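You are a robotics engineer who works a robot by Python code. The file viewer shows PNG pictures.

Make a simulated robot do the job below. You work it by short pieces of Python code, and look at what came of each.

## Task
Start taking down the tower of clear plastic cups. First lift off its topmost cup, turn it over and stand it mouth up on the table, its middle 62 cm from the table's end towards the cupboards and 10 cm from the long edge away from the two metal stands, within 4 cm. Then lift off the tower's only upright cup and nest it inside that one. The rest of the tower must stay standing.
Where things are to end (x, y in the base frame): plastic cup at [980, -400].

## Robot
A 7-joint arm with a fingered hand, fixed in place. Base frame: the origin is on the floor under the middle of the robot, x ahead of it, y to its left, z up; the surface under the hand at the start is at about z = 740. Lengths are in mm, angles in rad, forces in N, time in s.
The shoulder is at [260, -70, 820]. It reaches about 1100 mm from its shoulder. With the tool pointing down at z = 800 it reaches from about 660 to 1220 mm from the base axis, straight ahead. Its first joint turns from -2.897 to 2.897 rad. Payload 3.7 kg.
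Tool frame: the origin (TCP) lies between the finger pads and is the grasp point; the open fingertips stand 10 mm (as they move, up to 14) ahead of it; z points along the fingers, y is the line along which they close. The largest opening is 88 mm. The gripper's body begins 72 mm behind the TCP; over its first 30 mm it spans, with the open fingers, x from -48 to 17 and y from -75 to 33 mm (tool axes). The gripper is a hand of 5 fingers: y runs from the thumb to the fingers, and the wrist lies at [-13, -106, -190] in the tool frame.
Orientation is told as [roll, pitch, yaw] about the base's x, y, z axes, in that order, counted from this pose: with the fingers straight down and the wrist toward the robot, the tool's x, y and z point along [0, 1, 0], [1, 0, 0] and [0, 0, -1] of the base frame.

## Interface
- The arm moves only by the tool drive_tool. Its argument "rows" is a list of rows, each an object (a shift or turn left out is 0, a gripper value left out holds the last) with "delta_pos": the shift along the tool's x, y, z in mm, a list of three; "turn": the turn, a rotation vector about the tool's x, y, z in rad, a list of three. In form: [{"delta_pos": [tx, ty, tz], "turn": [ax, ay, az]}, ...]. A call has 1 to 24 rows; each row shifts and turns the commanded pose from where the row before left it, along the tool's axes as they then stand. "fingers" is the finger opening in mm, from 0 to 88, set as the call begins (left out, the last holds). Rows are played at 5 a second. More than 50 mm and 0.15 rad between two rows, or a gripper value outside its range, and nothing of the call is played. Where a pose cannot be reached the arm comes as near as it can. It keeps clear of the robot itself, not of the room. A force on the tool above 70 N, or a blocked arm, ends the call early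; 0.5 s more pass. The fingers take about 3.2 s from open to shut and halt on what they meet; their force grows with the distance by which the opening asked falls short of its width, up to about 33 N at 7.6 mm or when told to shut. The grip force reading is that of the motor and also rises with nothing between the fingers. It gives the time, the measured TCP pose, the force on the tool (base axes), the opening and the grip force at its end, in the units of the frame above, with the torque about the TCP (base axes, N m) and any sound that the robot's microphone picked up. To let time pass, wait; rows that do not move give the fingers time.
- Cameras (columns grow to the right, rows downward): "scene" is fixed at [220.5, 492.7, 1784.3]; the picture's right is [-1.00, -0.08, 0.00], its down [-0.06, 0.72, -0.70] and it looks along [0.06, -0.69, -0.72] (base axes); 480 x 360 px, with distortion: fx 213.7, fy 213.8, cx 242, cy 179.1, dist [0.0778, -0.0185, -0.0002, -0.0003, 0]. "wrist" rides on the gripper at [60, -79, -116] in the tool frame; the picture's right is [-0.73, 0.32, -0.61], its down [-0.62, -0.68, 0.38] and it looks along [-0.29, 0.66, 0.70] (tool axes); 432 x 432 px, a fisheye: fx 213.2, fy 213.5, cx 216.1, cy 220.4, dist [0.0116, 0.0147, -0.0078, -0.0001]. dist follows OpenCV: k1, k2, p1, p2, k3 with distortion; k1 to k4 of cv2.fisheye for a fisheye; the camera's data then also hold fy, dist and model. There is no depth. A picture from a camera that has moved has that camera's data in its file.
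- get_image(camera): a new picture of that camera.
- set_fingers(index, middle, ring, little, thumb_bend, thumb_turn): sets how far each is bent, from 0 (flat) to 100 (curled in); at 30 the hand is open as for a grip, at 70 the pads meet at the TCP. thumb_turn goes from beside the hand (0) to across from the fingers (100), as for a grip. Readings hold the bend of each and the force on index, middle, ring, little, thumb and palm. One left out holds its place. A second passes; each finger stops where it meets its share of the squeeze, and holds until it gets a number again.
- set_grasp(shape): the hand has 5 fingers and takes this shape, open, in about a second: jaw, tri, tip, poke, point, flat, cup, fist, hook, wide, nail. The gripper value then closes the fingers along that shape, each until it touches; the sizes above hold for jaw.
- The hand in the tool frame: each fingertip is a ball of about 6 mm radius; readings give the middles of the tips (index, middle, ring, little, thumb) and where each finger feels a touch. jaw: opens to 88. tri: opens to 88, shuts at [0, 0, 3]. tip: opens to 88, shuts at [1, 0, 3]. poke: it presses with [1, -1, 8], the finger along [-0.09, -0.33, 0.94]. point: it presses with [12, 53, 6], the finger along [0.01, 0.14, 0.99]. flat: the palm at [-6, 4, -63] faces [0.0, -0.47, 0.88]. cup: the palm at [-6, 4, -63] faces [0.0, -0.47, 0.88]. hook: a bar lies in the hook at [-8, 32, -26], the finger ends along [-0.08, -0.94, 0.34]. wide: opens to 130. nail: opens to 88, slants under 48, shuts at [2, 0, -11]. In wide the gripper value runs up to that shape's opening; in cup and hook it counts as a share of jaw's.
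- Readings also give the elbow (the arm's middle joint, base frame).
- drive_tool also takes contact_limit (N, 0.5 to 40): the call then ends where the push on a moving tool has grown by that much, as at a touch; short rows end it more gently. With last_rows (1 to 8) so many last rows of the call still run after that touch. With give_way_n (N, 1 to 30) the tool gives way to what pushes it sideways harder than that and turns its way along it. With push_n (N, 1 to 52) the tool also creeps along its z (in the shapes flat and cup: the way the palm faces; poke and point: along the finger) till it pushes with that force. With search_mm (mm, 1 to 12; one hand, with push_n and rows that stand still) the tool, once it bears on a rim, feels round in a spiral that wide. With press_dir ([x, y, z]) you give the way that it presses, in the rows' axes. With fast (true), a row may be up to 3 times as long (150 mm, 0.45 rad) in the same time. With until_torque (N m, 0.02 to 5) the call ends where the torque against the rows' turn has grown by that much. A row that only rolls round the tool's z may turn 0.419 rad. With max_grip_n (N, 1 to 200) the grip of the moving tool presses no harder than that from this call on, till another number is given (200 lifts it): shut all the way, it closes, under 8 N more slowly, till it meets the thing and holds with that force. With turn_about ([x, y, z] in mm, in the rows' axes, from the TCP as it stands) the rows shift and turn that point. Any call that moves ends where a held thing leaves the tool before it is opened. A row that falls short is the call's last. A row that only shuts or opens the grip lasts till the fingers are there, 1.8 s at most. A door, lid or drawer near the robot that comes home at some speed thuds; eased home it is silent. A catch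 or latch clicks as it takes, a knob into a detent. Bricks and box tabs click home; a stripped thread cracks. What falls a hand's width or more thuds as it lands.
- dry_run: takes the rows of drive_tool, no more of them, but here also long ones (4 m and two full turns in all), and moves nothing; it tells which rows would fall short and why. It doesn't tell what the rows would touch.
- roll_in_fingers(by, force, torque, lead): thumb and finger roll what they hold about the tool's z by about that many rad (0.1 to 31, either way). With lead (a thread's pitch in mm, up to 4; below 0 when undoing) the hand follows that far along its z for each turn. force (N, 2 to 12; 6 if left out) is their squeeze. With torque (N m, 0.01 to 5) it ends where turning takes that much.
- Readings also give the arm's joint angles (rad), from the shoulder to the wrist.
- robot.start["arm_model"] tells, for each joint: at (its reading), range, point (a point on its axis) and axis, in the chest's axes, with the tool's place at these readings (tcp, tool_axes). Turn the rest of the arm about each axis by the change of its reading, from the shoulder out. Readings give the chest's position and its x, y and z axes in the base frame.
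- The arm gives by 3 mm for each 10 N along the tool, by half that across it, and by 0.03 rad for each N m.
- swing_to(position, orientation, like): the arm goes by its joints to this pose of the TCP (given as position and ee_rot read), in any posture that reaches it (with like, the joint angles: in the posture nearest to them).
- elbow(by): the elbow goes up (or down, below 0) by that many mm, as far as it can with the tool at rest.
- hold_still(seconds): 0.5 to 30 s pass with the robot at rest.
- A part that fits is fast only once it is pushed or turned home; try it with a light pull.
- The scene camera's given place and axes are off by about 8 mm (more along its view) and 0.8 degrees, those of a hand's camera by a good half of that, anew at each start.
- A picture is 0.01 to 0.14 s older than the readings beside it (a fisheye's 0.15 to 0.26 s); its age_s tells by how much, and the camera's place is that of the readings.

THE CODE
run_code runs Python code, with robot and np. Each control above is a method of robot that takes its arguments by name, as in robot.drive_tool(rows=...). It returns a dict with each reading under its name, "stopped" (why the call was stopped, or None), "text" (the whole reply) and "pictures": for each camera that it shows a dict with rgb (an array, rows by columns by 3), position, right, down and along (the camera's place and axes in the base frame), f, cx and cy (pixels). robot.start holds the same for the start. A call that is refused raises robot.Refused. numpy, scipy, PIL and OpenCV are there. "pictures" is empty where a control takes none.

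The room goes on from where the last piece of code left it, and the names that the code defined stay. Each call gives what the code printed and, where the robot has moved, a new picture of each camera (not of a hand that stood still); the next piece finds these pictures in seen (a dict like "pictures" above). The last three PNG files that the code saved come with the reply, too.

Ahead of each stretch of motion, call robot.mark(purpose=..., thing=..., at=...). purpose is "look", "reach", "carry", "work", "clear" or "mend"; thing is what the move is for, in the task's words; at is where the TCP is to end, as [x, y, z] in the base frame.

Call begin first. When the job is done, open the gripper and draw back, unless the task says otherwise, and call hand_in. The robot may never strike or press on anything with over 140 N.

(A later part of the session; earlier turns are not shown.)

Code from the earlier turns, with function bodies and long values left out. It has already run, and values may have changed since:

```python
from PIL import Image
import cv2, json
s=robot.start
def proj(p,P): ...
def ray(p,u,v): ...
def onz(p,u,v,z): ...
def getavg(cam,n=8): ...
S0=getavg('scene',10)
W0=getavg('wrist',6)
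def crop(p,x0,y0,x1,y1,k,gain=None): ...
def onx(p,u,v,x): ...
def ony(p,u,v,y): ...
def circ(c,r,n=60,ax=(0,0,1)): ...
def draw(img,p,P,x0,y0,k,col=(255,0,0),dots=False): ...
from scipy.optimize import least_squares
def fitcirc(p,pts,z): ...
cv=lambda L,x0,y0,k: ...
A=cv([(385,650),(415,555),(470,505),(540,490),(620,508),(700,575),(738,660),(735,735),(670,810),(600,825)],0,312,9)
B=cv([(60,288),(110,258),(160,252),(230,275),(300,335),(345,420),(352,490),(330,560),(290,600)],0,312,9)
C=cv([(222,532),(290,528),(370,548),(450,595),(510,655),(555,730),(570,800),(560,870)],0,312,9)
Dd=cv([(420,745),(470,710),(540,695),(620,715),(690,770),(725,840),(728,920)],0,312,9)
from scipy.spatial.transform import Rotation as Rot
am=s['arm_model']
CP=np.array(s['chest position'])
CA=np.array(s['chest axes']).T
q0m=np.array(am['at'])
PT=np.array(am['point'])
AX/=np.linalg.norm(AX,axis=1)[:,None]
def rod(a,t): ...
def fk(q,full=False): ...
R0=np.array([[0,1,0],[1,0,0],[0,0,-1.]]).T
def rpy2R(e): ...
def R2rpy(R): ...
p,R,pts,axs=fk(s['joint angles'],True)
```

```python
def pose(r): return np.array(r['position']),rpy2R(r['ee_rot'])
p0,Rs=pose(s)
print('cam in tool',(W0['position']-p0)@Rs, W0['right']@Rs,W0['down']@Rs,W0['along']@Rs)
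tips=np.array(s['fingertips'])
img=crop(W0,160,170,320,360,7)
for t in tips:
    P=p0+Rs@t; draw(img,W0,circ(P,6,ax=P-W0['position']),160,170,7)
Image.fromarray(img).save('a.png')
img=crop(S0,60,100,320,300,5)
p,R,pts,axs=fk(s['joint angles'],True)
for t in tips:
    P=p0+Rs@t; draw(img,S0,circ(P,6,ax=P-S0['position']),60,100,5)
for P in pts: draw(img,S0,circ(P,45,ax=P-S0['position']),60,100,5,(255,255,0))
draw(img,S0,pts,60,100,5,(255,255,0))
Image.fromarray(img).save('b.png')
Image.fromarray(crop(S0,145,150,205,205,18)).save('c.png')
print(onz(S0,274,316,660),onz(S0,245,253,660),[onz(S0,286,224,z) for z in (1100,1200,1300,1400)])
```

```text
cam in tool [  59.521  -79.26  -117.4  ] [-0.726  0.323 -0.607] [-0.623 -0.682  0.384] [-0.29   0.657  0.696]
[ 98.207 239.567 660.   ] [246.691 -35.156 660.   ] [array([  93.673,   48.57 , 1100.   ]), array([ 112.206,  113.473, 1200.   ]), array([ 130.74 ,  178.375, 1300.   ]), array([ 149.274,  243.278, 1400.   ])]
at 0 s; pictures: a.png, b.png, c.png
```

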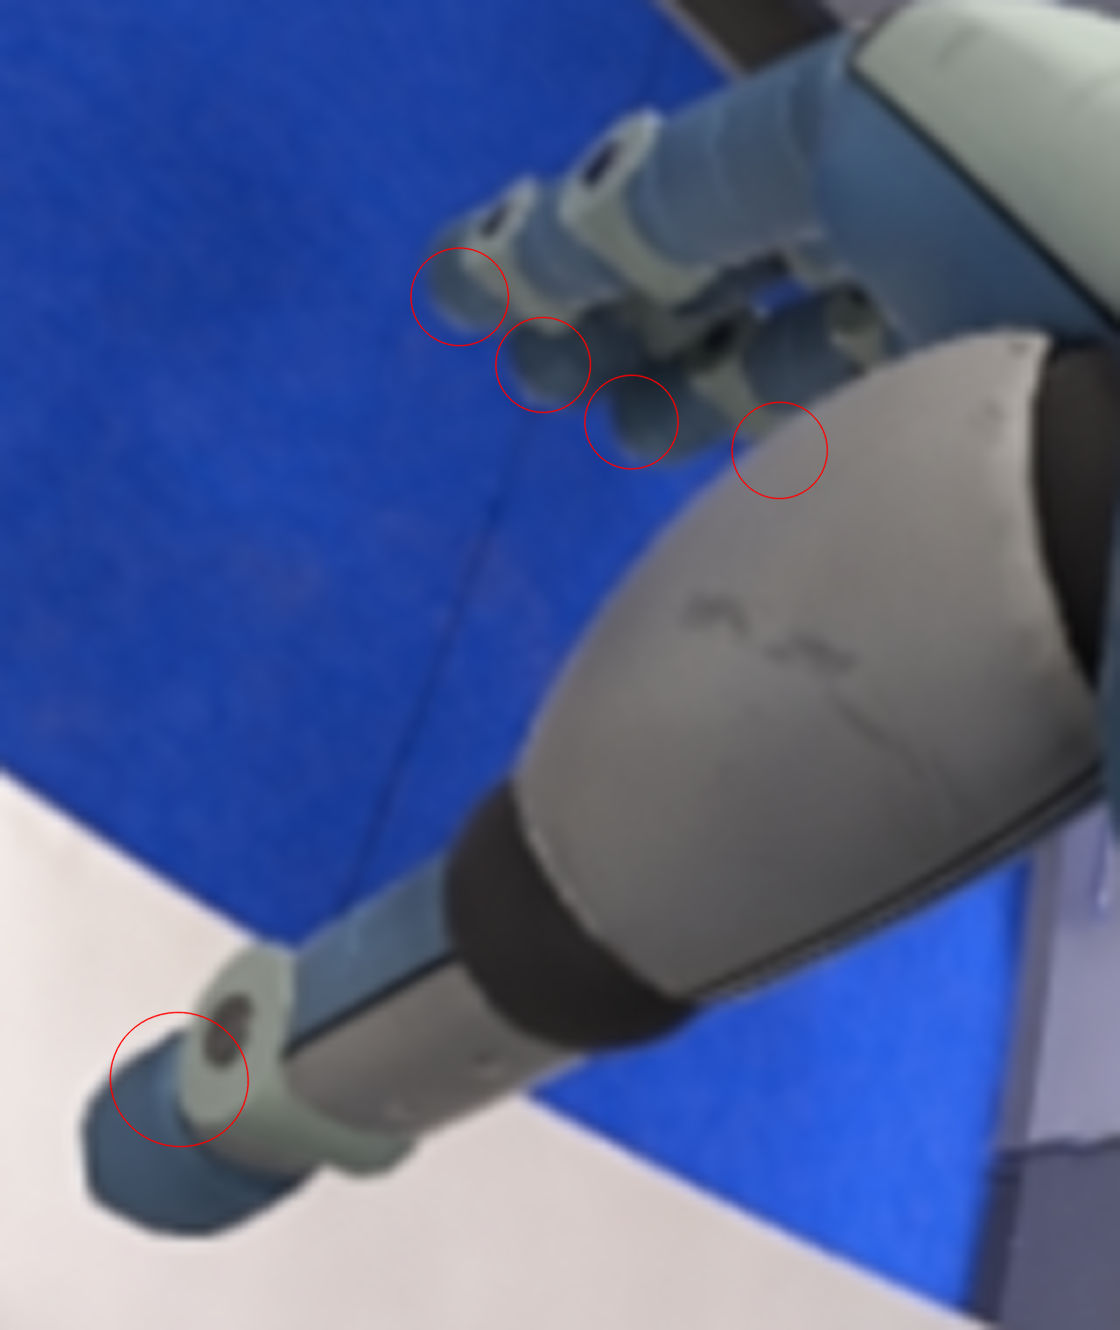

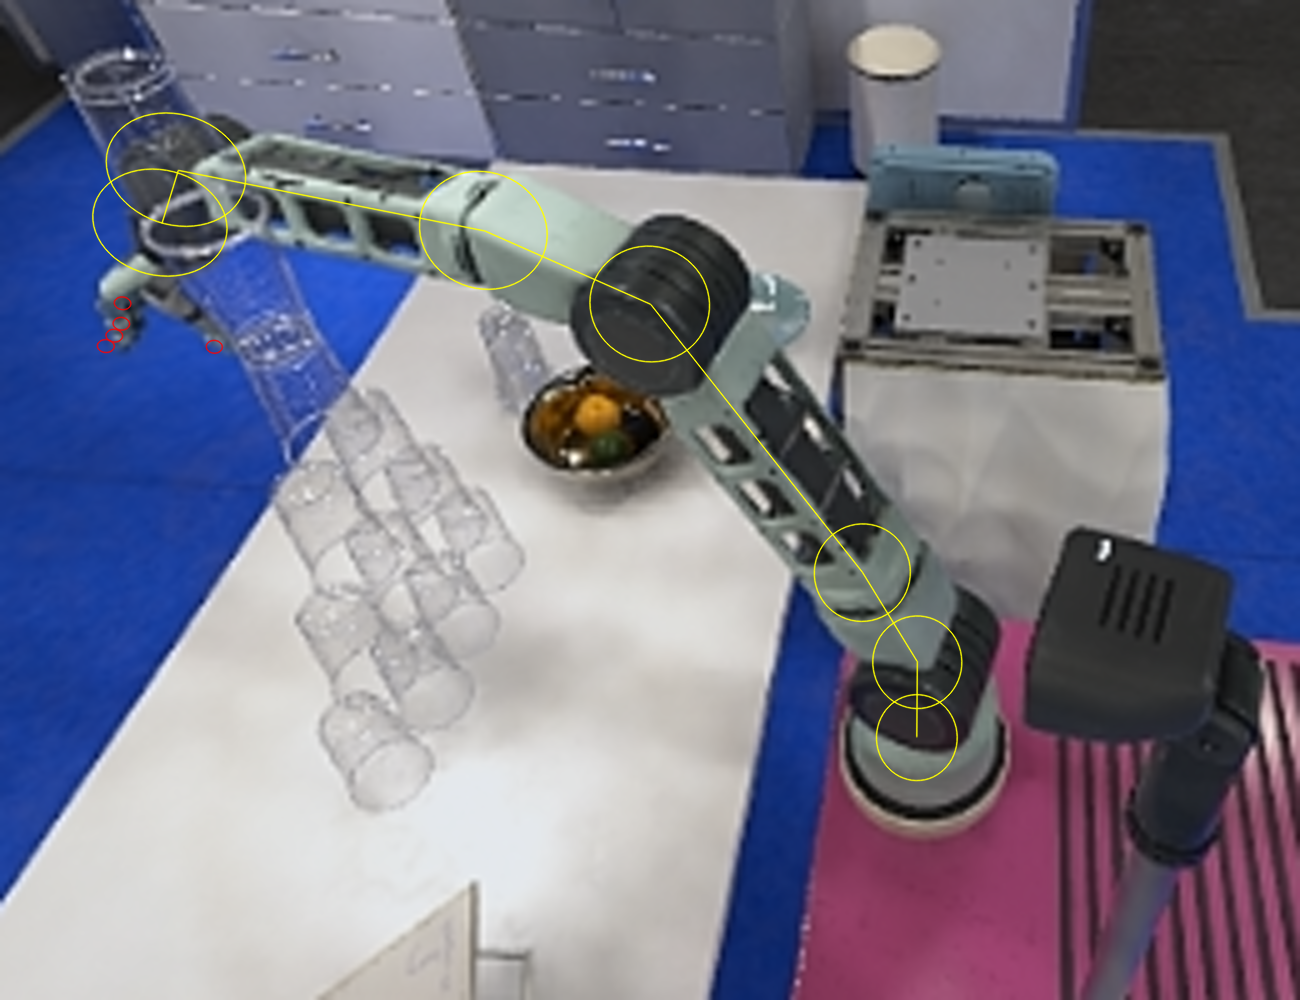

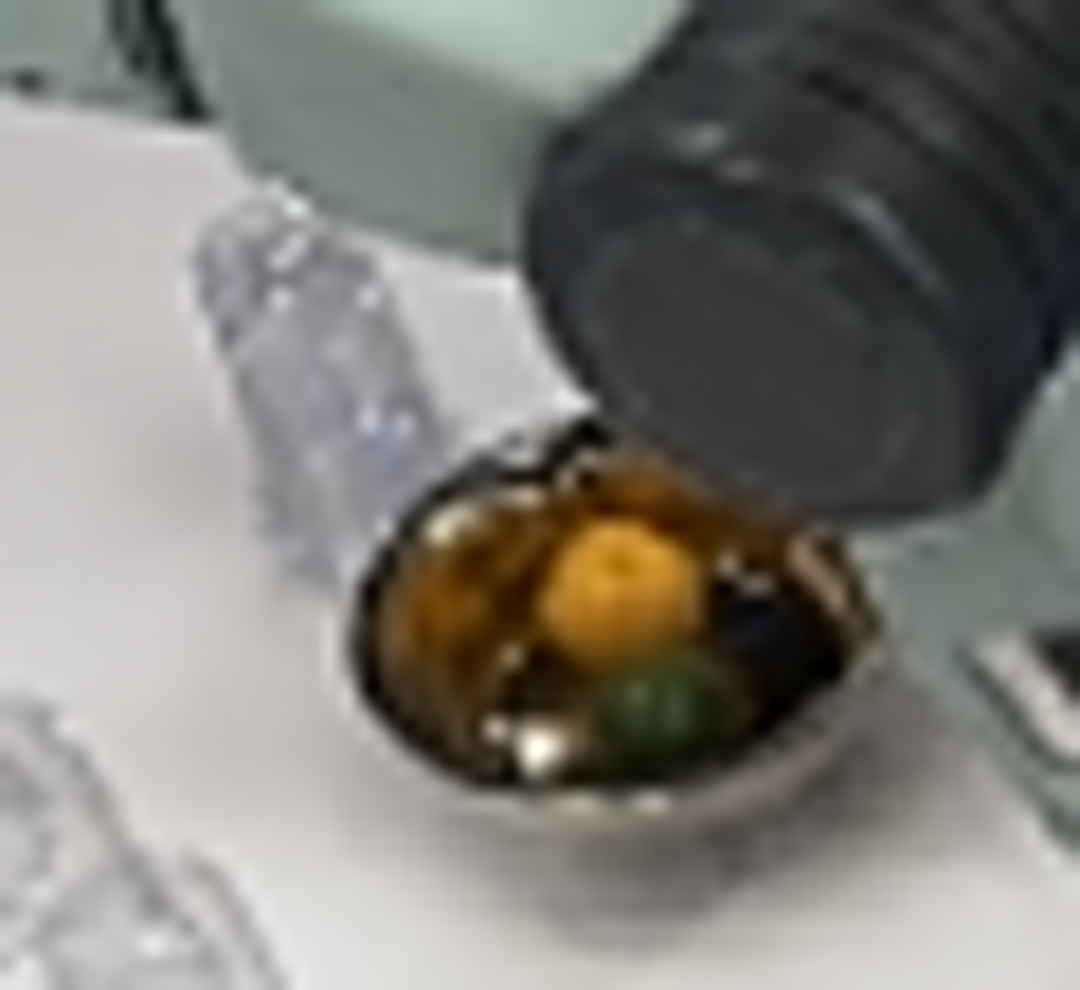

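```python
Bp=cv([(350,640),(385,545),(470,460),(590,420),(850,560),(880,640),(800,730),(680,795),(550,800),(430,760),(370,700)],145,150,18)
for z in (790,805,820,835):
    c=fitcirc(S0,Bp,z)[0]; w=[onz(W0,u/3,v/3,z)[:2] for u,v in [(370,1290),(430,1282),(490,1288),(515,1294)]]
    print(z,c,[round(np.linalg.norm(a-c[:2])-c[2],1) for a in w])
def side(az,t,xdown=True):
    az,t=np.radians(az),np.radians(t); f=np.array([np.cos(az),np.sin(az),0]); up=np.array([0,0,1.])*(1 if xdown else -1)
    z=np.cos(t)*f+np.sin(t)*up; x=np.sin(t)*f-np.cos(t)*up
    return np.stack([x,np.cross(z,x),z],1)
def ik(p,R,q,it=30):
    q=np.array(q,float)
    for _ in range(it):
        pp,RR,pts,axs=fk(q,True)
        e=np.r_[(p-pp)/300,Rot.from_matrix(R@RR.T).as_rotvec()]
        if np.linalg.norm(e)<1e-4: break
        J=np.r_[np.cross(axs,pp-pts).T/300,axs.T]
        dq=J.T@np.linalg.solve(J@J.T+1e-4*np.eye(6),e); q+=dq*min(1,.3/np.abs(dq).max())
    return q
# collision spheres (tool frame)
HS=np.array([[5,49,2,8],[-9,50,3,8],[-23,50,0,8],[-36,48,-16,8],[0,-50,1,8],[8,52,-22,9],[-10,52,-22,9],[-28,50,-25,9],[-40,45,-35,9],
 [8,35,-58,13],[-12,35,-58,13],[-35,30,-62,13],[4,8,-76,15],[-15,8,-76,15],[-33,5,-78,15],[0,-20,-92,20],[-28,-20,-92,20],[0,-45,-22,10],[2,-35,-48,15],[2,-28,-68,17],
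 [-13,-45,-112,36],[-13,-64,-134,45],[-13,-85,-162,45],[-13,-106,-190,58],[62,-84,-122,24],[40,-80,-130,22]],float)
TC=np.array([768,-76.]); H=115.; ZT=740.
def cups(n=6):
    L=[]
    for lv,m in enumerate((4,3,2,1)):
        for i in range(m): L.append((TC[0],TC[1]+(i-(m-1)/2)*85,ZT+lv*H,ZT+(lv+1)*H,40,28))
    if n>4: L.append((TC[0],TC[1],ZT+4*H,ZT+5*H,28,40))
    if n>5: L.append((TC[0],TC[1],ZT+5*H,ZT+6*H,40,28))
    return L
OTH=[(823,-487,740,890,42,30),(678,-365,740,820,60,90)]
def dist_obs(S,obs):
    best=(1e9,None,None)
    for j,(x,y,z0,z1,r0,r1) in enumerate(obs):
        zs=np.linspace(z0,z1,24); rs=np.linspace(r0,r1,24)
        rho=np.hypot(S[:,0]-x,S[:,1]-y)
        d=np.hypot(np.maximum(rho[:,None]-rs,0),S[:,2:3]-zs).min(1)-S[:,3]
        i=d.argmin()
        if d[i]<best[0]: best=(round(float(d[i]),1),int(i),j)
    return best
def spheres(q,extra=None):
    p,R,pts,axs=fk(q,True)
    Hs=HS if extra is None else np.r_[HS,extra]
    S=np.c_[p+Hs[:,:3]@R.T,Hs[:,3]]
    A=[np.r_[pts[4]+(pts[5]-pts[4])*t,46] for t in np.linspace(0,1,9)]+[np.r_[pts[3],75],np.r_[(pts[3]+pts[4])/2,52]]
    return S,np.array(A)
from scipy.spatial.transform import RotationSpline
from scipy.interpolate import CubicSpline
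def path(way,vmax=35,wmax=0.12,ease=(3,3)):
    P=np.array([w[0] for w in way],float); Rr=Rot.from_matrix(np.array([w[1] for w in way]))
    d=[max(np.linalg.norm(P[i+1]-P[i])/vmax,(Rr[i+1]*Rr[i].inv()).magnitude()/wmax) for i in range(len(P)-1)]
    t=np.r_[0,np.cumsum(d)]
    cs=CubicSpline(t,P,bc_type='natural'); rs=RotationSpline(t,Rr)
    tt=np.linspace(0,t[-1],600); pp=cs(tt); rr=rs(tt)
    ds=np.maximum(np.linalg.norm(np.diff(pp,axis=0),axis=1)/vmax,(rr[1:]*rr[:-1].inv()).magnitude()/wmax); sc=np.r_[0,np.cumsum(ds)]
    n=1
    while True:
        w=np.array([min(1,(i+1)/(ease[0]+1),(n-i)/(ease[1]+1)) for i in range(n)])
        if w.sum()>=sc[-1]: break
        n+=1
    ti=np.interp(np.cumsum(w)/w.sum()*sc[-1],sc,tt)
    return [(cs(x),rs(x).as_matrix()) for x in ti]
def torows(start,poses):
    p,R=start; rows=[]
    for pn,Rn in poses:
        rows.append({'delta_pos':[float(x) for x in R.T@(pn-p)],'turn':[float(x) for x in Rot.from_matrix(R.T@Rn).as_rotvec()]}); p,R=pn,Rn
    return rows
def check(q,poses,obs,extra=None,every=1):
    for i,(p,R) in enumerate(poses):
        q=ik(p,R,q); S,A=spheres(q,extra); pts=fk(q,True)[2]
        if i%every==0 or i==len(poses)-1: print(i,p.round(),q.round(2),'wr',pts[5].round(),'el',pts[3].round(),dist_obs(S,obs),dist_obs(A,obs),'zmin',round((S[:,2]-S[:,3]).min()))
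    return q
AZ=25; TL=27
Rg=side(AZ,TL); fw=np.array([np.cos(np.radians(AZ)),np.sin(np.radians(AZ)),0])
G=np.array([768,-76,1365.]); Pre=G-fw*95
def slerp(Ra,Rb,t): return Rot.from_rotvec(Rot.from_matrix(Rb@Ra.T).as_rotvec()*t).as_matrix()@Ra
print(Rot.from_matrix(Rg@Rs.T).magnitude())
way=[(p0,Rs),(np.array([900,-275,1150.]),slerp(Rs,Rg,.3)),(np.array([740,-245,1280.]),slerp(Rs,Rg,.7)),(Pre,Rg)]
ps=path(way,40,0.13); qpre=check(s['joint angles'],ps,cups()+OTH)
print(robot.dry_run(rows=torows((p0,Rs),ps))['text'])
```

```text
790 [ 693.161 -402.292   91.841] [np.float64(6.1), np.float64(-1.9), np.float64(-5.6), np.float64(-3.9)]
805 [ 686.03  -388.79    90.455] [np.float64(11.0), np.float64(8.1), np.float64(7.7), np.float64(9.8)]
820 [ 678.9   -375.288   89.07 ] [np.float64(17.9), np.float64(19.1), np.float64(21.2), np.float64(23.5)]
835 [ 671.769 -361.787   87.684] [np.float64(26.4), np.float64(30.8), np.float64(34.7), np.float64(37.3)]
2.572925384198136
0 [ 983. -210. 1077.] [ 0.28  0.39  0.05  1.21  0.16  0.89 -0.31] wr [ 873. -221. 1265.] el [ 470. -126. 1235.] (86.1, 23, 10) (36.2, 4, 10) zmin 1067
1 [ 977. -217. 1083.] [ 0.3   0.36  0.07  1.26  0.18  0.83 -0.38] wr [ 858. -226. 1266.] el [ 455. -127. 1242.] (81.7, 23, 10) (43.6, 4, 10) zmin 1071
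2 [ 968. -227. 1092.] [ 0.35  0.31  0.1   1.32  0.22  0.74 -0.49] wr [ 836. -233. 1266.] el [ 434. -128. 1251.] (75.0, 24, 9) (53.1, 5, 10) zmin 1076
3 [ 955. -240. 1104.] [ 0.43  0.26  0.15  1.41  0.31  0.64 -0.67] wr [ 807. -244. 1264.] el [ 408. -129. 1260.] (68.2, 24, 9) (69.7, 6, 10) zmin 1084
4 [ 941. -252. 1116.] [ 0.53  0.21  0.22  1.48  0.46  0.55 -0.91] wr [ 779. -256. 1262.] el [ 383. -130. 1268.] (69.1, 24, 9) (86.4, 6, 10) zmin 1092
5 [ 926. -263. 1129.] [ 0.65  0.16  0.31  1.55  0.67  0.49 -1.2 ] wr [ 751. -268. 1259.] el [ 359. -128. 1274.] (76.9, 24, 9) (105.7, 7, 10) zmin 1102
6 [ 909. -271. 1143.] [ 0.78  0.12  0.39  1.62  0.95  0.48 -1.56] wr [ 723. -280. 1256.] el [ 338. -123. 1278.] (89.8, 24, 9) (124.7, 7, 10) zmin 1112
7 [ 891. -278. 1157.] [ 0.88  0.07  0.43  1.68  1.23  0.53 -1.9 ] wr [ 695. -291. 1253.] el [ 321. -114. 1282.] (106.0, 24, 9) (145.0, 7, 10) zmin 1124
8 [ 870. -282. 1173.] [ 0.93  0.03  0.43  1.73  1.45  0.62 -2.17] wr [ 668. -302. 1250.] el [ 306. -101. 1285.] (119.7, 24, 7) (165.8, 7, 10) zmin 1138
9 [ 849. -284. 1189.] [ 0.97 -0.01  0.4   1.77  1.6   0.74 -2.38] wr [ 641. -312. 1248.] el [ 293.  -88. 1286.] (130.3, 9, 10) (186.3, 7, 10) zmin 1151
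10 [ 828. -283. 1206.] [ 1.   -0.05  0.37  1.81  1.7   0.87 -2.54] wr [ 617. -321. 1246.] el [ 283.  -76. 1287.] (120.8, 9, 10) (205.8, 7, 10) zmin 1151
11 [ 806. -280. 1222.] [ 1.02 -0.08  0.34  1.85  1.77  0.99 -2.66] wr [ 595. -328. 1245.] el [ 275.  -66. 1288.] (113.9, 9, 10) (223.5, 7, 10) zmin 1153
12 [ 785. -274. 1239.] [ 1.04 -0.1   0.31  1.87  1.82  1.12 -2.76] wr [ 576. -333. 1245.] el [ 268.  -57. 1288.] (104.2, 5, 10) (238.5, 7, 10) zmin 1155
13 [ 766. -264. 1256.] [ 1.05 -0.12  0.28  1.89  1.86  1.24 -2.86] wr [ 560. -336. 1246.] el [ 263.  -49. 1287.] (93.0, 5, 10) (250.2, 7, 10) zmin 1158
14 [ 748. -252. 1272.] [ 1.05 -0.14  0.26  1.9   1.89  1.35 -2.94] wr [ 549. -337. 1247.] el [ 258.  -43. 1287.] (83.8, 5, 10) (257.9, 7, 10) zmin 1163
15 [ 733. -237. 1288.] [ 1.05 -0.15  0.25  1.91  1.92  1.46 -3.02] wr [ 542. -335. 1250.] el [ 255.  -37. 1287.] (72.1, 0, 11) (260.9, 7, 10) zmin 1169
16 [ 720. -219. 1303.] [ 1.04 -0.16  0.25  1.91  1.94  1.55 -3.09] wr [ 540. -331. 1253.] el [ 252.  -33. 1286.] (60.0, 0, 11) (259.3, 7, 10) zmin 1176
17 [ 709. -199. 1317.] [ 1.03 -0.17  0.25  1.91  1.96  1.63 -3.17] wr [ 542. -324. 1258.] el [ 249.  -30. 1286.] (51.8, 0, 11) (253.6, 7, 10) zmin 1185
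18 [ 700. -176. 1331.] [ 1.01 -0.18  0.25  1.9   1.98  1.7  -3.25] wr [ 546. -315. 1265.] el [ 247.  -27. 1286.] (47.5, 0, 11) (243.8, 8, 10) zmin 1196
19 [ 693. -153. 1345.] [ 1.   -0.18  0.27  1.88  1.98  1.76 -3.32] wr [ 554. -305. 1273.] el [ 246.  -26. 1286.] (48.3, 0, 11) (230.1, 8, 10) zmin 1208
20 [ 687. -135. 1355.] [ 0.98 -0.18  0.28  1.86  1.99  1.8  -3.38] wr [ 561. -296. 1281.] el [ 245.  -25. 1285.] (52.5, 0, 11) (218.2, 8, 10) zmin 1219
21 [ 684. -122. 1362.] [ 0.97 -0.18  0.29  1.84  1.99  1.83 -3.41] wr [ 566. -289. 1287.] el [ 245.  -25. 1285.] (57.1, 0, 11) (209.6, 8, 10) zmin 1226
22 [ 682. -116. 1365.] [ 0.97 -0.18  0.29  1.84  1.98  1.84 -3.43] wr [ 568. -286. 1290.] el [ 245.  -25. 1285.] (59.8, 0, 11) (205.2, 8, 11) zmin 1230
every row is in reach
fingertips at the last pose, as now bent (base frame): [[663.0, -69.0, 1362.0], [658.0, -71.0, 1375.0], [650.0, -74.0, 1386.0], [632.0, -85.0, 1390.0], [702.0, -160.0, 1366.0]]
at 0 s; pictures: scene, wrist
```

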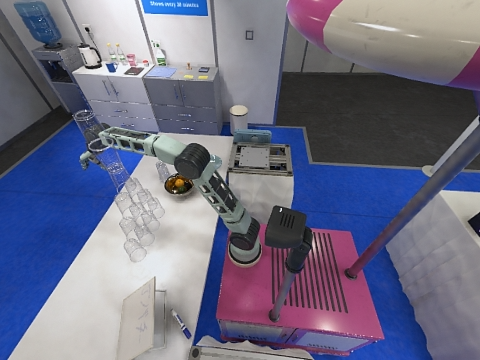

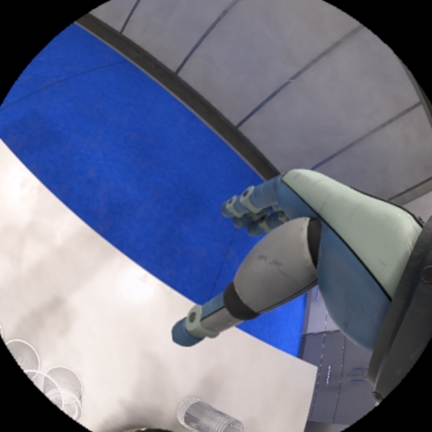

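```python
from scipy.optimize import minimize
def ik3(p,R,q,q3=0.):
    f=lambda x:(lambda pr:np.r_[(p-pr[0])/300,Rot.from_matrix(R@pr[1].T).as_rotvec(),0.05*(x[2]-q3)])(fk(x))
    return least_squares(f,q).x
AZ=10; TL=25
Rg=side(AZ,TL); fw=np.array([np.cos(np.radians(AZ)),np.sin(np.radians(AZ)),0])
G=np.array([768,-76,1365.]); Pre=G-fw*85
qpre=ik3(Pre,Rg,[.6,-.18,0,1.85,-1.2,-1.6,-.3]); qg=ik(G,Rg,qpre); print(qpre,qg)
for az in (-10,0,10,20,30):
    Rp=side(az,TL,False); qp=ik3(np.array([980,-400,805.]),Rp,[.45,.7,0,1.7,0,-.5,1.5]); S,A=spheres(qp)
    print(az,qp,fk(qp,True)[2][5],dist_obs(S,cups(5)),dist_obs(S,OTH),dist_obs(A,cups(5)+OTH),(S[:,2]-S[:,3]).min())
def jplan(qa,qb,obs,clear=60,extra=None,N=16,ends=(30,45),w=2e-4):
    qa=np.array(qa); qb=np.array(qb); ss=np.linspace(0,1,N+1)
    def Q(x,ss): return np.array([qa+(qb-qa)*t+np.sin(np.pi*t)*np.insert(x[:6],2,0)+np.sin(2*np.pi*t)*np.insert(x[6:],2,0) for t in ss])
    need=np.minimum(clear,np.minimum(ends[0]+ss*200,ends[1]+(1-ss)*100))
    def res(x):
        qq=Q(x,ss); out=[]; P=[]
        for q,n in zip(qq,need):
            S,A=spheres(q,extra); P.append(S[0,:3]); d=dist_obs(np.r_[S,A],obs)[0]; out.append(np.sqrt(w)*max(0,n-d))
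        return np.r_[out,np.diff(qq,axis=0).ravel(),np.diff(P,axis=0).ravel()/250]
    def jac(x):
        r=res(x); return np.array([(res(x+np.eye(12)[i]*0.01)-r)/0.01 for i in range(12)]).T
    x=least_squares(res,np.r_[.25,np.zeros(11)],jac=jac,max_nfev=30).x
    return lambda ss:Q(x,ss)
def jposes(Qf,vmax=40,wmax=0.13,ease=(3,3),qmax=0.2):
    ss=np.linspace(0,1,200); qq=Qf(ss); F=[fk(q) for q in qq]
    ds=[max(np.linalg.norm(F[i+1][0]-F[i][0])/vmax,Rot.from_matrix(F[i+1][1]@F[i][1].T).magnitude()/wmax,np.abs(qq[i+1]-qq[i]).max()/qmax) for i in range(199)]; sc=np.r_[0,np.cumsum(ds)]
    n=1
    while True:
        w=np.array([min(1,(i+1)/(ease[0]+1),(n-i)/(ease[1]+1)) for i in range(n)])
        if w.sum()>=sc[-1]: break
        n+=1
    return [(lambda a:(a[0],Rot.from_matrix(a[1]).as_matrix()))(fk(q)) for q in Qf(np.interp(np.cumsum(w)/w.sum()*sc[-1],sc,ss))]
Q1=jplan(s['joint angles'],qpre,cups()+OTH,clear=65)
ps=jposes(Q1,42,0.135); qq=check(s['joint angles'],ps,cups()+OTH)
print(robot.dry_run(rows=torows((p0,Rs),ps[:24]))['text'])
```

```text
[ 0.53  -0.317 -0.     1.939 -1.214 -1.426 -0.381] [ 0.499 -0.17   0.096  1.817 -1.176 -1.32  -0.451]
-10 [ 0.334  0.626 -0.     1.849  0.841 -0.698  0.786] [ 823.714 -264.885  873.843] (-0.3, 23, 0) (43.8, 23, 1) (7.0, 5, 4) 771.1347394757922
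0 [ 0.393  0.612  0.     1.878  0.5   -0.62   0.983] [ 802.622 -294.078  873.838] (13.2, 23, 0) (17.4, 23, 1) (25.5, 8, 0) 771.1347394958945
10 [ 0.455  0.611  0.     1.881  0.111 -0.578  1.226] [ 786.918 -326.494  873.834] (40.1, 23, 0) (1.2, 23, 1) (13.6, 8, 12) 771.1347394758169
20 [ 0.515  0.622  0.     1.858 -0.295 -0.58   1.488] [ 777.084 -361.146  873.83 ] (73.2, 23, 0) (-3.8, 23, 1) (8.6, 8, 12) 771.134739475809
30 [ 0.569  0.645 -0.     1.81  -0.675 -0.625  1.732] [ 773.418 -396.98   873.829] (108.6, 23, 0) (-3.5, 23, 1) (8.9, 8, 12) 771.1347394716312
0 [ 983. -213. 1077.] [ 0.26  0.39  0.04  1.21  0.14  0.89 -0.28] wr [ 873. -219. 1265.] el [ 469. -124. 1235.] (84.5, 23, 10) (34.2, 4, 10) zmin 1067
1 [ 976. -226. 1081.] [ 0.26  0.36  0.02  1.26  0.11  0.82 -0.29] wr [ 859. -222. 1264.] el [ 456. -121. 1242.] (78.7, 23, 10) (38.8, 4, 10) zmin 1069
2 [ 965. -246. 1088.] [ 0.26  0.31 -0.    1.34  0.06  0.72 -0.3 ] wr [ 837. -225. 1263.] el [ 436. -116. 1251.] (71.0, 23, 10) (43.7, 5, 10) zmin 1073
3 [ 946. -268. 1100.] [ 0.26  0.24 -0.03  1.44  0.    0.58 -0.32] wr [ 805. -228. 1262.] el [ 407. -109. 1263.] (63.5, 23, 10) (53.4, 6, 10) zmin 1081
4 [ 924. -286. 1117.] [ 0.26  0.17 -0.06  1.53 -0.06  0.44 -0.33] wr [ 770. -230. 1260.] el [ 375. -102. 1273.] (61.1, 23, 10) (64.8, 7, 10) zmin 1093
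5 [ 898. -300. 1136.] [ 0.25  0.09 -0.08  1.63 -0.13  0.31 -0.34] wr [ 733. -230. 1260.] el [ 341.  -94. 1280.] (63.6, 24, 9) (76.5, 7, 10) zmin 1109
6 [ 870. -308. 1158.] [ 0.25  0.01 -0.11  1.72 -0.22  0.18 -0.32] wr [ 694. -229. 1259.] el [ 305.  -85. 1286.] (68.9, 24, 9) (88.8, 8, 10) zmin 1127
7 [ 840. -310. 1181.] [ 0.34 -0.07 -0.04  1.81 -0.4   0.05 -0.21] wr [ 655. -226. 1258.] el [ 269.  -74. 1288.] (80.0, 24, 9) (106.9, 8, 10) zmin 1147
8 [ 809. -308. 1205.] [ 0.56 -0.15  0.14  1.9  -0.56 -0.09 -0.09] wr [ 616. -221. 1256.] el [ 239.  -49. 1287.] (95.3, 24, 9) (129.2, 8, 10) zmin 1162
9 [ 779. -300. 1228.] [ 0.64 -0.23  0.17  1.97 -0.56 -0.23 -0.14] wr [ 580. -215. 1254.] el [ 212.  -24. 1283.] (112.7, 24, 9) (153.3, 8, 10) zmin 1165
10 [ 750. -288. 1250.] [ 0.66 -0.3   0.15  2.03 -0.57 -0.36 -0.18] wr [ 547. -209. 1251.] el [ 187.   -4. 1277.] (107.5, 9, 10) (177.0, 8, 10) zmin 1167
11 [ 724. -272. 1271.] [ 0.67 -0.36  0.13  2.08 -0.59 -0.48 -0.21] wr [ 519. -202. 1248.] el [ 165.   13. 1270.] (98.2, 9, 10) (198.7, 8, 10) zmin 1170
12 [ 702. -254. 1290.] [ 0.66 -0.41  0.11  2.12 -0.62 -0.6  -0.24] wr [ 496. -197. 1246.] el [ 146.   26. 1263.] (91.5, 5, 10) (216.9, 8, 10) zmin 1174
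13 [ 684. -233. 1308.] [ 0.65 -0.45  0.09  2.15 -0.66 -0.71 -0.27] wr [ 479. -192. 1246.] el [ 131.   34. 1257.] (82.0, 5, 11) (230.8, 8, 10) zmin 1179
14 [ 671. -211. 1324.] [ 0.64 -0.47  0.06  2.16 -0.71 -0.82 -0.3 ] wr [ 469. -190. 1247.] el [ 121.   38. 1253.] (76.2, 5, 11) (239.8, 8, 10) zmin 1185
15 [ 664. -189. 1339.] [ 0.62 -0.48  0.05  2.16 -0.77 -0.92 -0.32] wr [ 464. -190. 1251.] el [ 116.   36. 1252.] (68.1, 0, 11) (243.6, 8, 10) zmin 1192
16 [ 661. -167. 1351.] [ 0.6  -0.48  0.03  2.14 -0.84 -1.02 -0.34] wr [ 466. -193. 1257.] el [ 115.   31. 1253.] (60.9, 0, 11) (242.5, 8, 10) zmin 1199
17 [ 662. -147. 1360.] [ 0.58 -0.46  0.02  2.11 -0.92 -1.11 -0.36] wr [ 473. -198. 1265.] el [ 120.   23. 1257.] (55.8, 0, 11) (237.0, 8, 10) zmin 1207
18 [ 667. -128. 1366.] [ 0.56 -0.42  0.01  2.07 -1.   -1.2  -0.37] wr [ 485. -204. 1274.] el [ 130.   12. 1262.] (52.7, 0, 11) (227.9, 8, 10) zmin 1216
19 [ 673. -112. 1368.] [ 0.54 -0.39 -0.    2.02 -1.09 -1.29 -0.37] wr [ 500. -213. 1283.] el [ 144.    1. 1267.] (51.0, 0, 11) (216.5, 8, 10) zmin 1225
20 [ 679. -101. 1368.] [ 0.53 -0.35 -0.    1.98 -1.15 -1.35 -0.38] wr [ 514. -219. 1290.] el [ 156.   -8. 1272.] (50.7, 0, 11) (207.1, 8, 11) zmin 1229
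21 [ 683.  -94. 1366.] [ 0.52 -0.33 -0.01  1.95 -1.19 -1.4  -0.38] wr [ 523. -224. 1294.] el [ 165.  -14. 1274.] (51.0, 0, 11) (200.8, 8, 11) zmin 1232
22 [ 684.  -91. 1365.] [ 0.52 -0.32 -0.01  1.94 -1.22 -1.42 -0.38] wr [ 528. -226. 1296.] el [ 169.  -17. 1276.] (51.2, 0, 11) (197.7, 8, 11) zmin 1233
every row is in reach
fingertips at the last pose, as now bent (base frame): [[678.0, -42.0, 1362.0], [673.0, -42.0, 1375.0], [664.0, -43.0, 1387.0], [645.0, -49.0, 1392.0], [692.0, -140.0, 1366.0]]
at 0 s; pictures: scene, wrist
```

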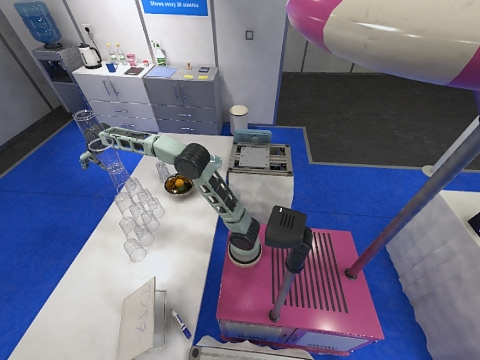

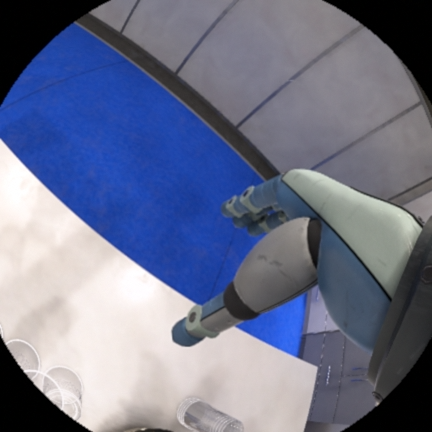

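```python
OTH=[(823,-487,740,890,42,30),(688,-392,740,803,60,92)]
AZ=18; TL=27
Rg=side(AZ,TL); fw=np.array([np.cos(np.radians(AZ)),np.sin(np.radians(AZ)),0])
G=np.array([768,-76,1363.]); Pre=G-fw*90
qpre=ik3(Pre,Rg,qpre)
Q1=jplan(s['joint angles'],qpre,cups()+OTH,clear=80,ends=(36,52),w=4e-4)
ps=jposes(Q1,42,0.135); qq=check(s['joint angles'],ps,cups()+OTH,every=2)
psA=jposes(lambda t:Q1(np.array(t)*0.58),42,0.135,ease=(3,1))
rows=torows((p0,Rs),psA); dr=robot.dry_run(rows=rows)['text']; print(len(rows),dr)
q=np.array(s['joint angles']); md=[]
for P_,R_ in psA:
    q=ik(P_,R_,q); S,A=spheres(q); md.append(dist_obs(np.r_[S,A],cups()+OTH)[0])
print(md)
if min(md)>30 and 'every row' in dr:
    robot.mark(purpose='reach',thing='topmost cup',at=[768,-76,1363])
    r=robot.drive_tool(rows=rows); print(r['text']); cmd=psA[-1]
```

```text
0 [ 983. -213. 1077.] [ 0.27  0.39  0.04  1.21  0.14  0.89 -0.28] wr [ 873. -220. 1265.] el [ 470. -124. 1235.] (85.0, 23, 10) (34.5, 4, 10) zmin 1067
2 [ 966. -249. 1088.] [ 0.26  0.31 -0.    1.33  0.06  0.72 -0.3 ] wr [ 838. -228. 1263.] el [ 438. -118. 1251.] (74.2, 23, 10) (45.7, 5, 10) zmin 1073
4 [ 930. -295. 1113.] [ 0.27  0.19 -0.06  1.52 -0.05  0.44 -0.34] wr [ 777. -238. 1257.] el [ 383. -105. 1270.] (69.6, 23, 10) (69.2, 6, 10) zmin 1090
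6 [ 884. -326. 1148.] [ 0.27  0.05 -0.11  1.7  -0.17  0.15 -0.36] wr [ 708. -245. 1248.] el [ 323.  -91. 1283.] (83.4, 24, 9) (99.3, 8, 10) zmin 1117
8 [ 831. -336. 1188.] [ 0.45 -0.08  0.01  1.87 -0.32 -0.14 -0.32] wr [ 639. -247. 1238.] el [ 266.  -71. 1288.] (103.2, 24, 7) (135.8, 8, 10) zmin 1145
10 [ 777. -327. 1231.] [ 0.46 -0.2  -0.04  2.01 -0.4  -0.42 -0.35] wr [ 575. -245. 1228.] el [ 214.  -48. 1285.] (131.4, 24, 7) (178.2, 8, 10) zmin 1147
12 [ 727. -301. 1272.] [ 0.46 -0.3  -0.09  2.11 -0.49 -0.69 -0.38] wr [ 525. -240. 1220.] el [ 171.  -29. 1277.] (125.0, 9, 10) (215.5, 8, 10) zmin 1153
14 [ 689. -261. 1309.] [ 0.44 -0.37 -0.12  2.16 -0.61 -0.92 -0.41] wr [ 493. -235. 1218.] el [ 142.  -19. 1270.] (105.0, 5, 11) (240.2, 8, 10) zmin 1160
16 [ 669. -214. 1338.] [ 0.41 -0.39 -0.16  2.15 -0.76 -1.12 -0.42] wr [ 483. -236. 1227.] el [ 130.  -19. 1266.] (85.6, 0, 11) (248.4, 8, 10) zmin 1169
18 [ 665. -168. 1358.] [ 0.38 -0.37 -0.18  2.09 -0.93 -1.29 -0.41] wr [ 494. -242. 1245.] el [ 138.  -28. 1270.] (66.1, 0, 11) (240.1, 8, 10) zmin 1188
20 [ 674. -129. 1365.] [ 0.35 -0.31 -0.19  1.99 -1.11 -1.45 -0.4 ] wr [ 522. -252. 1269.] el [ 163.  -42. 1277.] (56.3, 0, 11) (219.8, 8, 10) zmin 1212
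22 [ 681. -108. 1364.] [ 0.34 -0.26 -0.19  1.92 -1.22 -1.55 -0.39] wr [ 544. -258. 1285.] el [ 184.  -51. 1281.] (55.0, 0, 11) (204.0, 8, 10) zmin 1227
23 [ 682. -104. 1363.] [ 0.34 -0.25 -0.19  1.9  -1.24 -1.56 -0.39] wr [ 549. -259. 1288.] el [ 188.  -52. 1282.] (55.3, 0, 11) (200.7, 8, 10) zmin 1228
15 every row is in reach
fingertips at the last pose, as now bent (base frame): [[735.0, -257.0, 1317.0], [730.0, -265.0, 1328.0], [722.0, -270.0, 1338.0], [703.0, -268.0, 1345.0], [689.0, -317.0, 1252.0]]
[34.4, 39.1, 44.9, 55.6, 66.3, 73.5, 80.7, 89.4, 98.0, 109.7, 123.1, 137.0, 131.2, 122.9, 119.6]
time: 4.0
position: [710.1, -288.2, 1288.4]
ee_rot: [-1.599, -0.76, 0.918]
ft_force: [-1.1, -0.1, -0.7]
moment: [-0.02, -0.02, -0.01]
opening: 87.8
grasp_force: 0.1
shape: jaw
bend: [30.0, 30.0, 30.0, 30.0, 30.0, 97.0]
finger forces: [0.0, 0.1, 0.1, 0.1, 0.1, 0.0]
fingertips: [[5.2, 48.7, 2.7], [-9.3, 49.7, 2.8], [-22.7, 49.4, -0.4], [-35.3, 47.7, -15.3], [-0.3, -50.0, 0.7]]
joint angles: [0.269, -0.346, -0.229, 2.135, -0.487, -0.735, -0.487]
elbow: [143.3, -46.8, 1273.8]
joints allow a turn about the tool's z of: [6.283, -5.236]
chest position: [261.6, 0.3, 819.1]
chest axes: [[1.0, 0.0, -0.0007], [0.0, 1.0, 0.0004], [0.0007, -0.0004, 1.0]]
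at 4 s; pictures: scene, wrist
```

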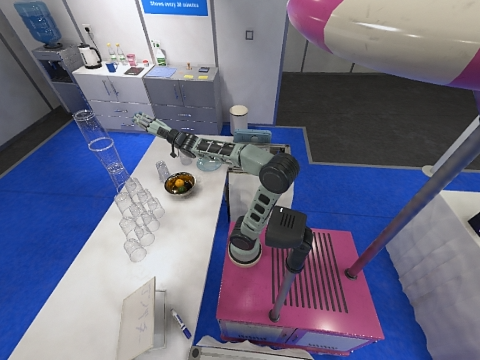

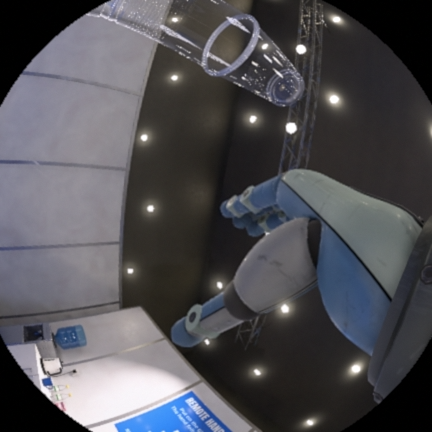

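```python
r1=robot.get_image(camera='wrist'); print(r1['text'])
W1=getavg('wrist',8); S1=getavg('scene',4)
print(cmd[0],R2rpy(cmd[1]))
p1,R1=pose(r1) if 'position' in r1 else pose(r)
print((W1['position']-p1)@R1)
img=crop(W1,190,0,320,120,9,(0,200)); Image.fromarray(img).save('a.png')
img=crop(W1,80,0,320,120,5,(0,220))
for z,rr in ((1430,27),(1315,38.5),(1200,27),(1085,38.5)): draw(img,W1,circ([*TC,z],rr),80,0,5)
Image.fromarray(img).save('b.png')
Image.fromarray(crop(S1,65,100,245,210,7)).save('c.png')
```

```text
taken
[ 711.729 -287.093 1286.047] [-1.602 -0.758  0.924]
[  60.601  -76.384 -115.914]
at 4 s; pictures: a.png, b.png, c.png
```

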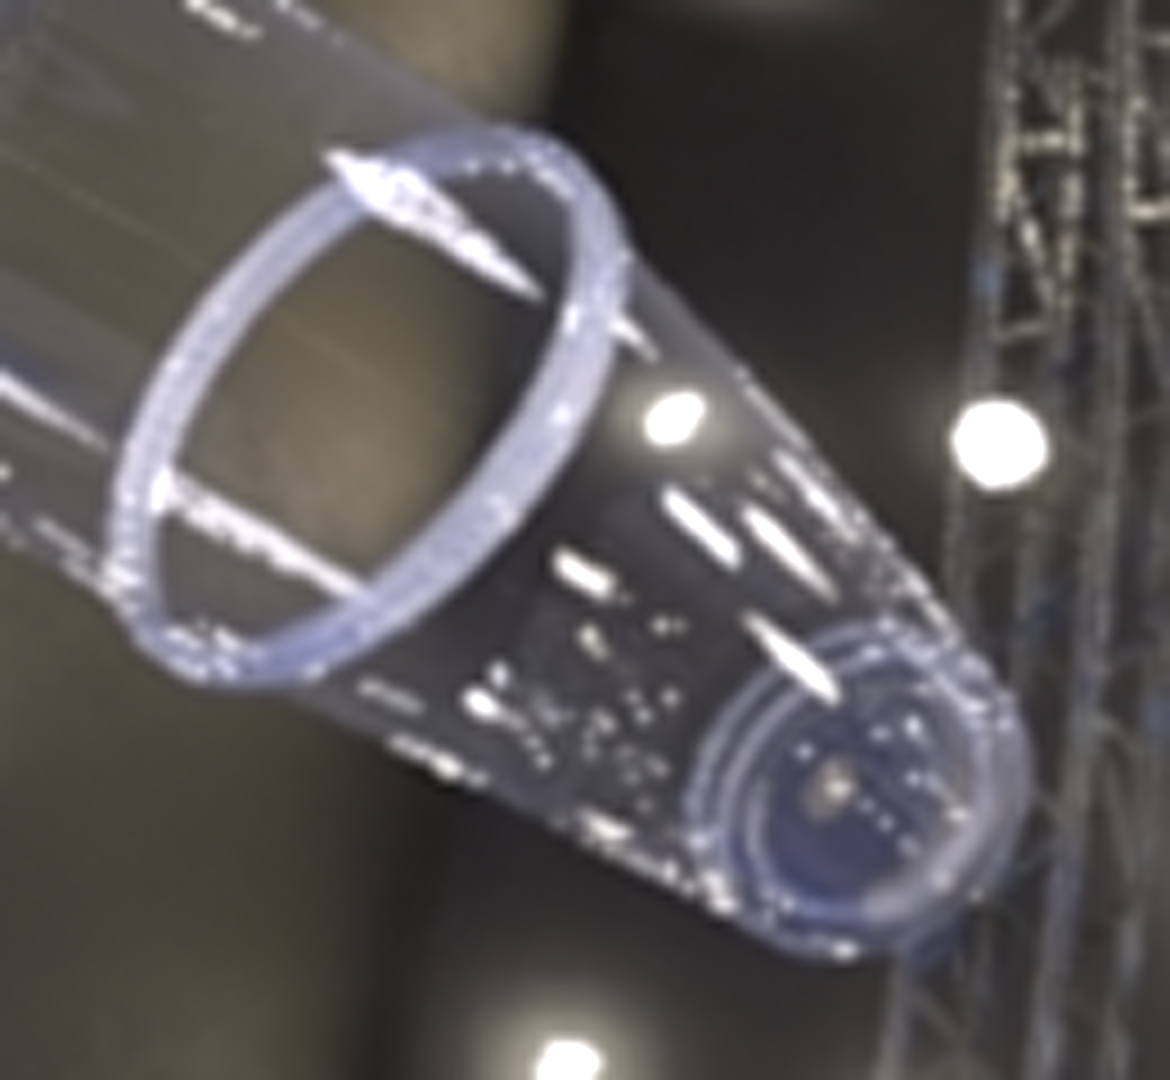

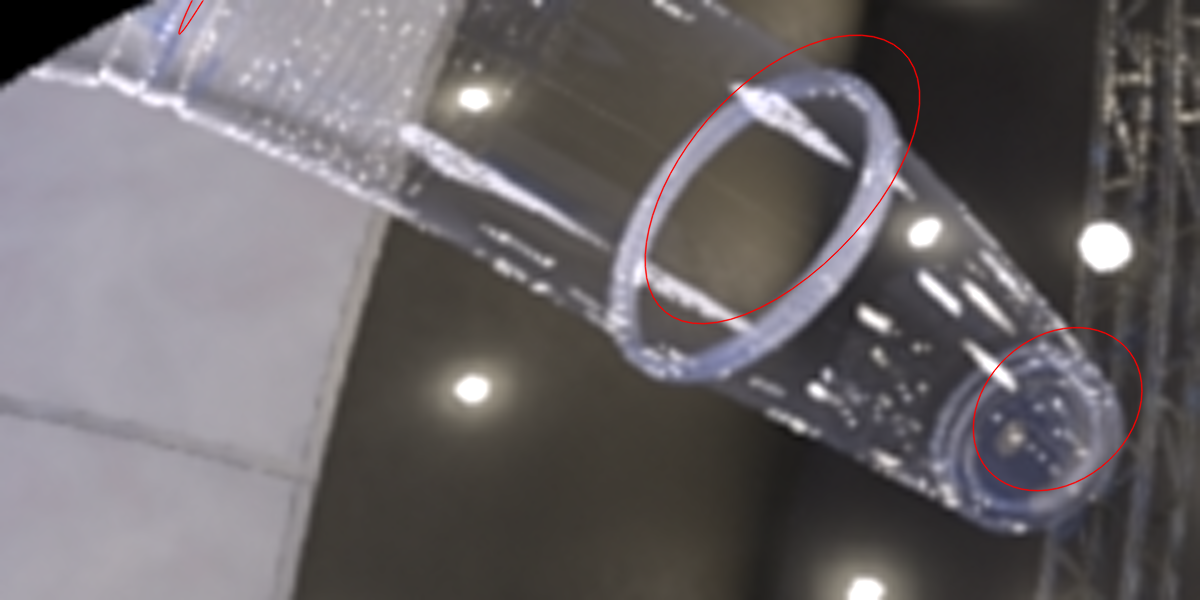

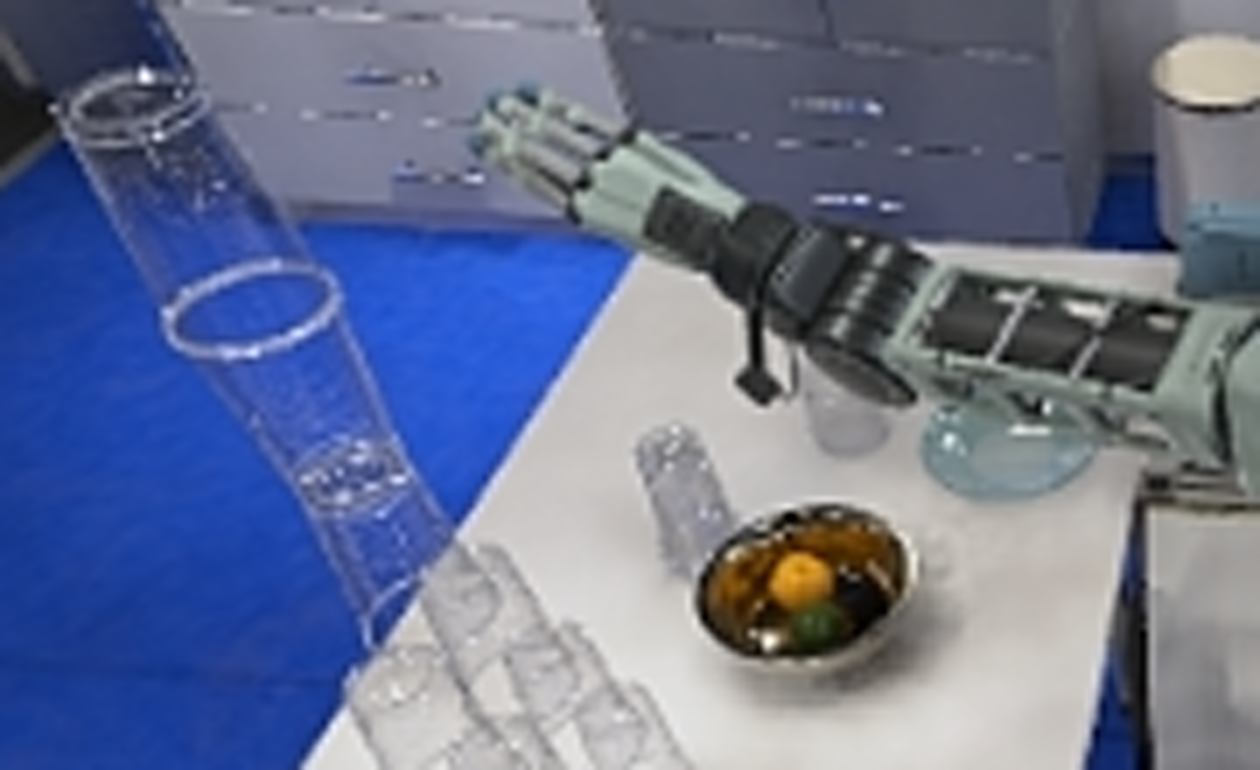

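```python
rim1=cv([(128,560),(145,470),(200,350),(280,245),(400,170),(480,147),(545,160),(590,215),(597,290),(560,410),(495,515),(410,595),(320,650),(240,670),(175,655),(140,615)],190,0,9)
top1=cv([(690,810),(715,730),(770,665),(870,622),(950,645),(1005,700),(1030,780),(1005,865),(930,935),(850,955),(770,940),(715,885)],190,0,9)
for z in (1305,1310,1315,1320,1325): print(z,fitcirc(W1,rim1,z))
for z in (1410,1420,1430): print(z,fitcirc(W1,top1,z))
rimS=cv([(170,325),(190,295),(235,272),(285,265),(320,272),(335,295),(310,327),(265,348),(220,354),(182,346)],65,100,7)
for z in (1305,1310,1315,1320,1325): print(z,fitcirc(S1,rimS,z))
print(W1['position'],seen['wrist']['position'],r['pictures']['wrist']['position'] if r['pictures'] else None)
Rc=lambda W:np.stack([W['right'],W['down'],W['along']],1)
print(Rs.T@Rc(W0),R1.T@Rc(W1),cmd[1].T@Rc(W1),(W1['position']-cmd[0])@cmd[1],fk(r['joint angles'])[0],sep='\n')
```

```text
1305 (array([760.876, -98.824,  34.74 ]), np.float64(1.2656823440493596))
1310 (array([767.299, -93.236,  36.244]), np.float64(1.3204737866505951))
1315 (array([773.722, -87.649,  37.747]), np.float64(1.3752652298166623))
1320 (array([780.145, -82.061,  39.251]), np.float64(1.4300566722300587))
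1325 (array([786.568, -76.473,  40.755]), np.float64(1.4848481153439295))
1410 (array([763.074, -96.894,  28.2  ]), np.float64(2.0495932109309294))
1420 (array([769.903, -90.952,  29.479]), np.float64(2.1425452833832814))
1430 (array([776.732, -85.011,  30.758]), np.float64(2.2354973587560423))
1305 (array([ 777.16 , -106.024,   37.545]), np.float64(0.8665891152351435))
1310 (array([771.353, -99.778,  37.153]), np.float64(0.8575489622327908))
1315 (array([765.546, -93.533,  36.762]), np.float64(0.848508809220121))
1320 (array([759.739, -87.287,  36.37 ]), np.float64(0.839468655991169))
1325 (array([753.932, -81.041,  35.978]), np.float64(0.8304285024716833))
[ 612.5 -227.9 1189.5] [ 612.5 -227.9 1189.5] None
[[-0.726 -0.623 -0.29 ]
 [ 0.323 -0.682  0.657]
 [-0.607  0.384  0.696]]
[[-0.726 -0.623 -0.293]
 [ 0.321 -0.683  0.656]
 [-0.608  0.383  0.695]]
[[-0.725 -0.622 -0.295]
 [ 0.323 -0.685  0.653]
 [-0.608  0.378  0.698]]
[  57.901  -75.507 -116.695]
[ 710.098 -285.699 1288.584]
at 4 s; pictures: none, as the robot has not moved
```

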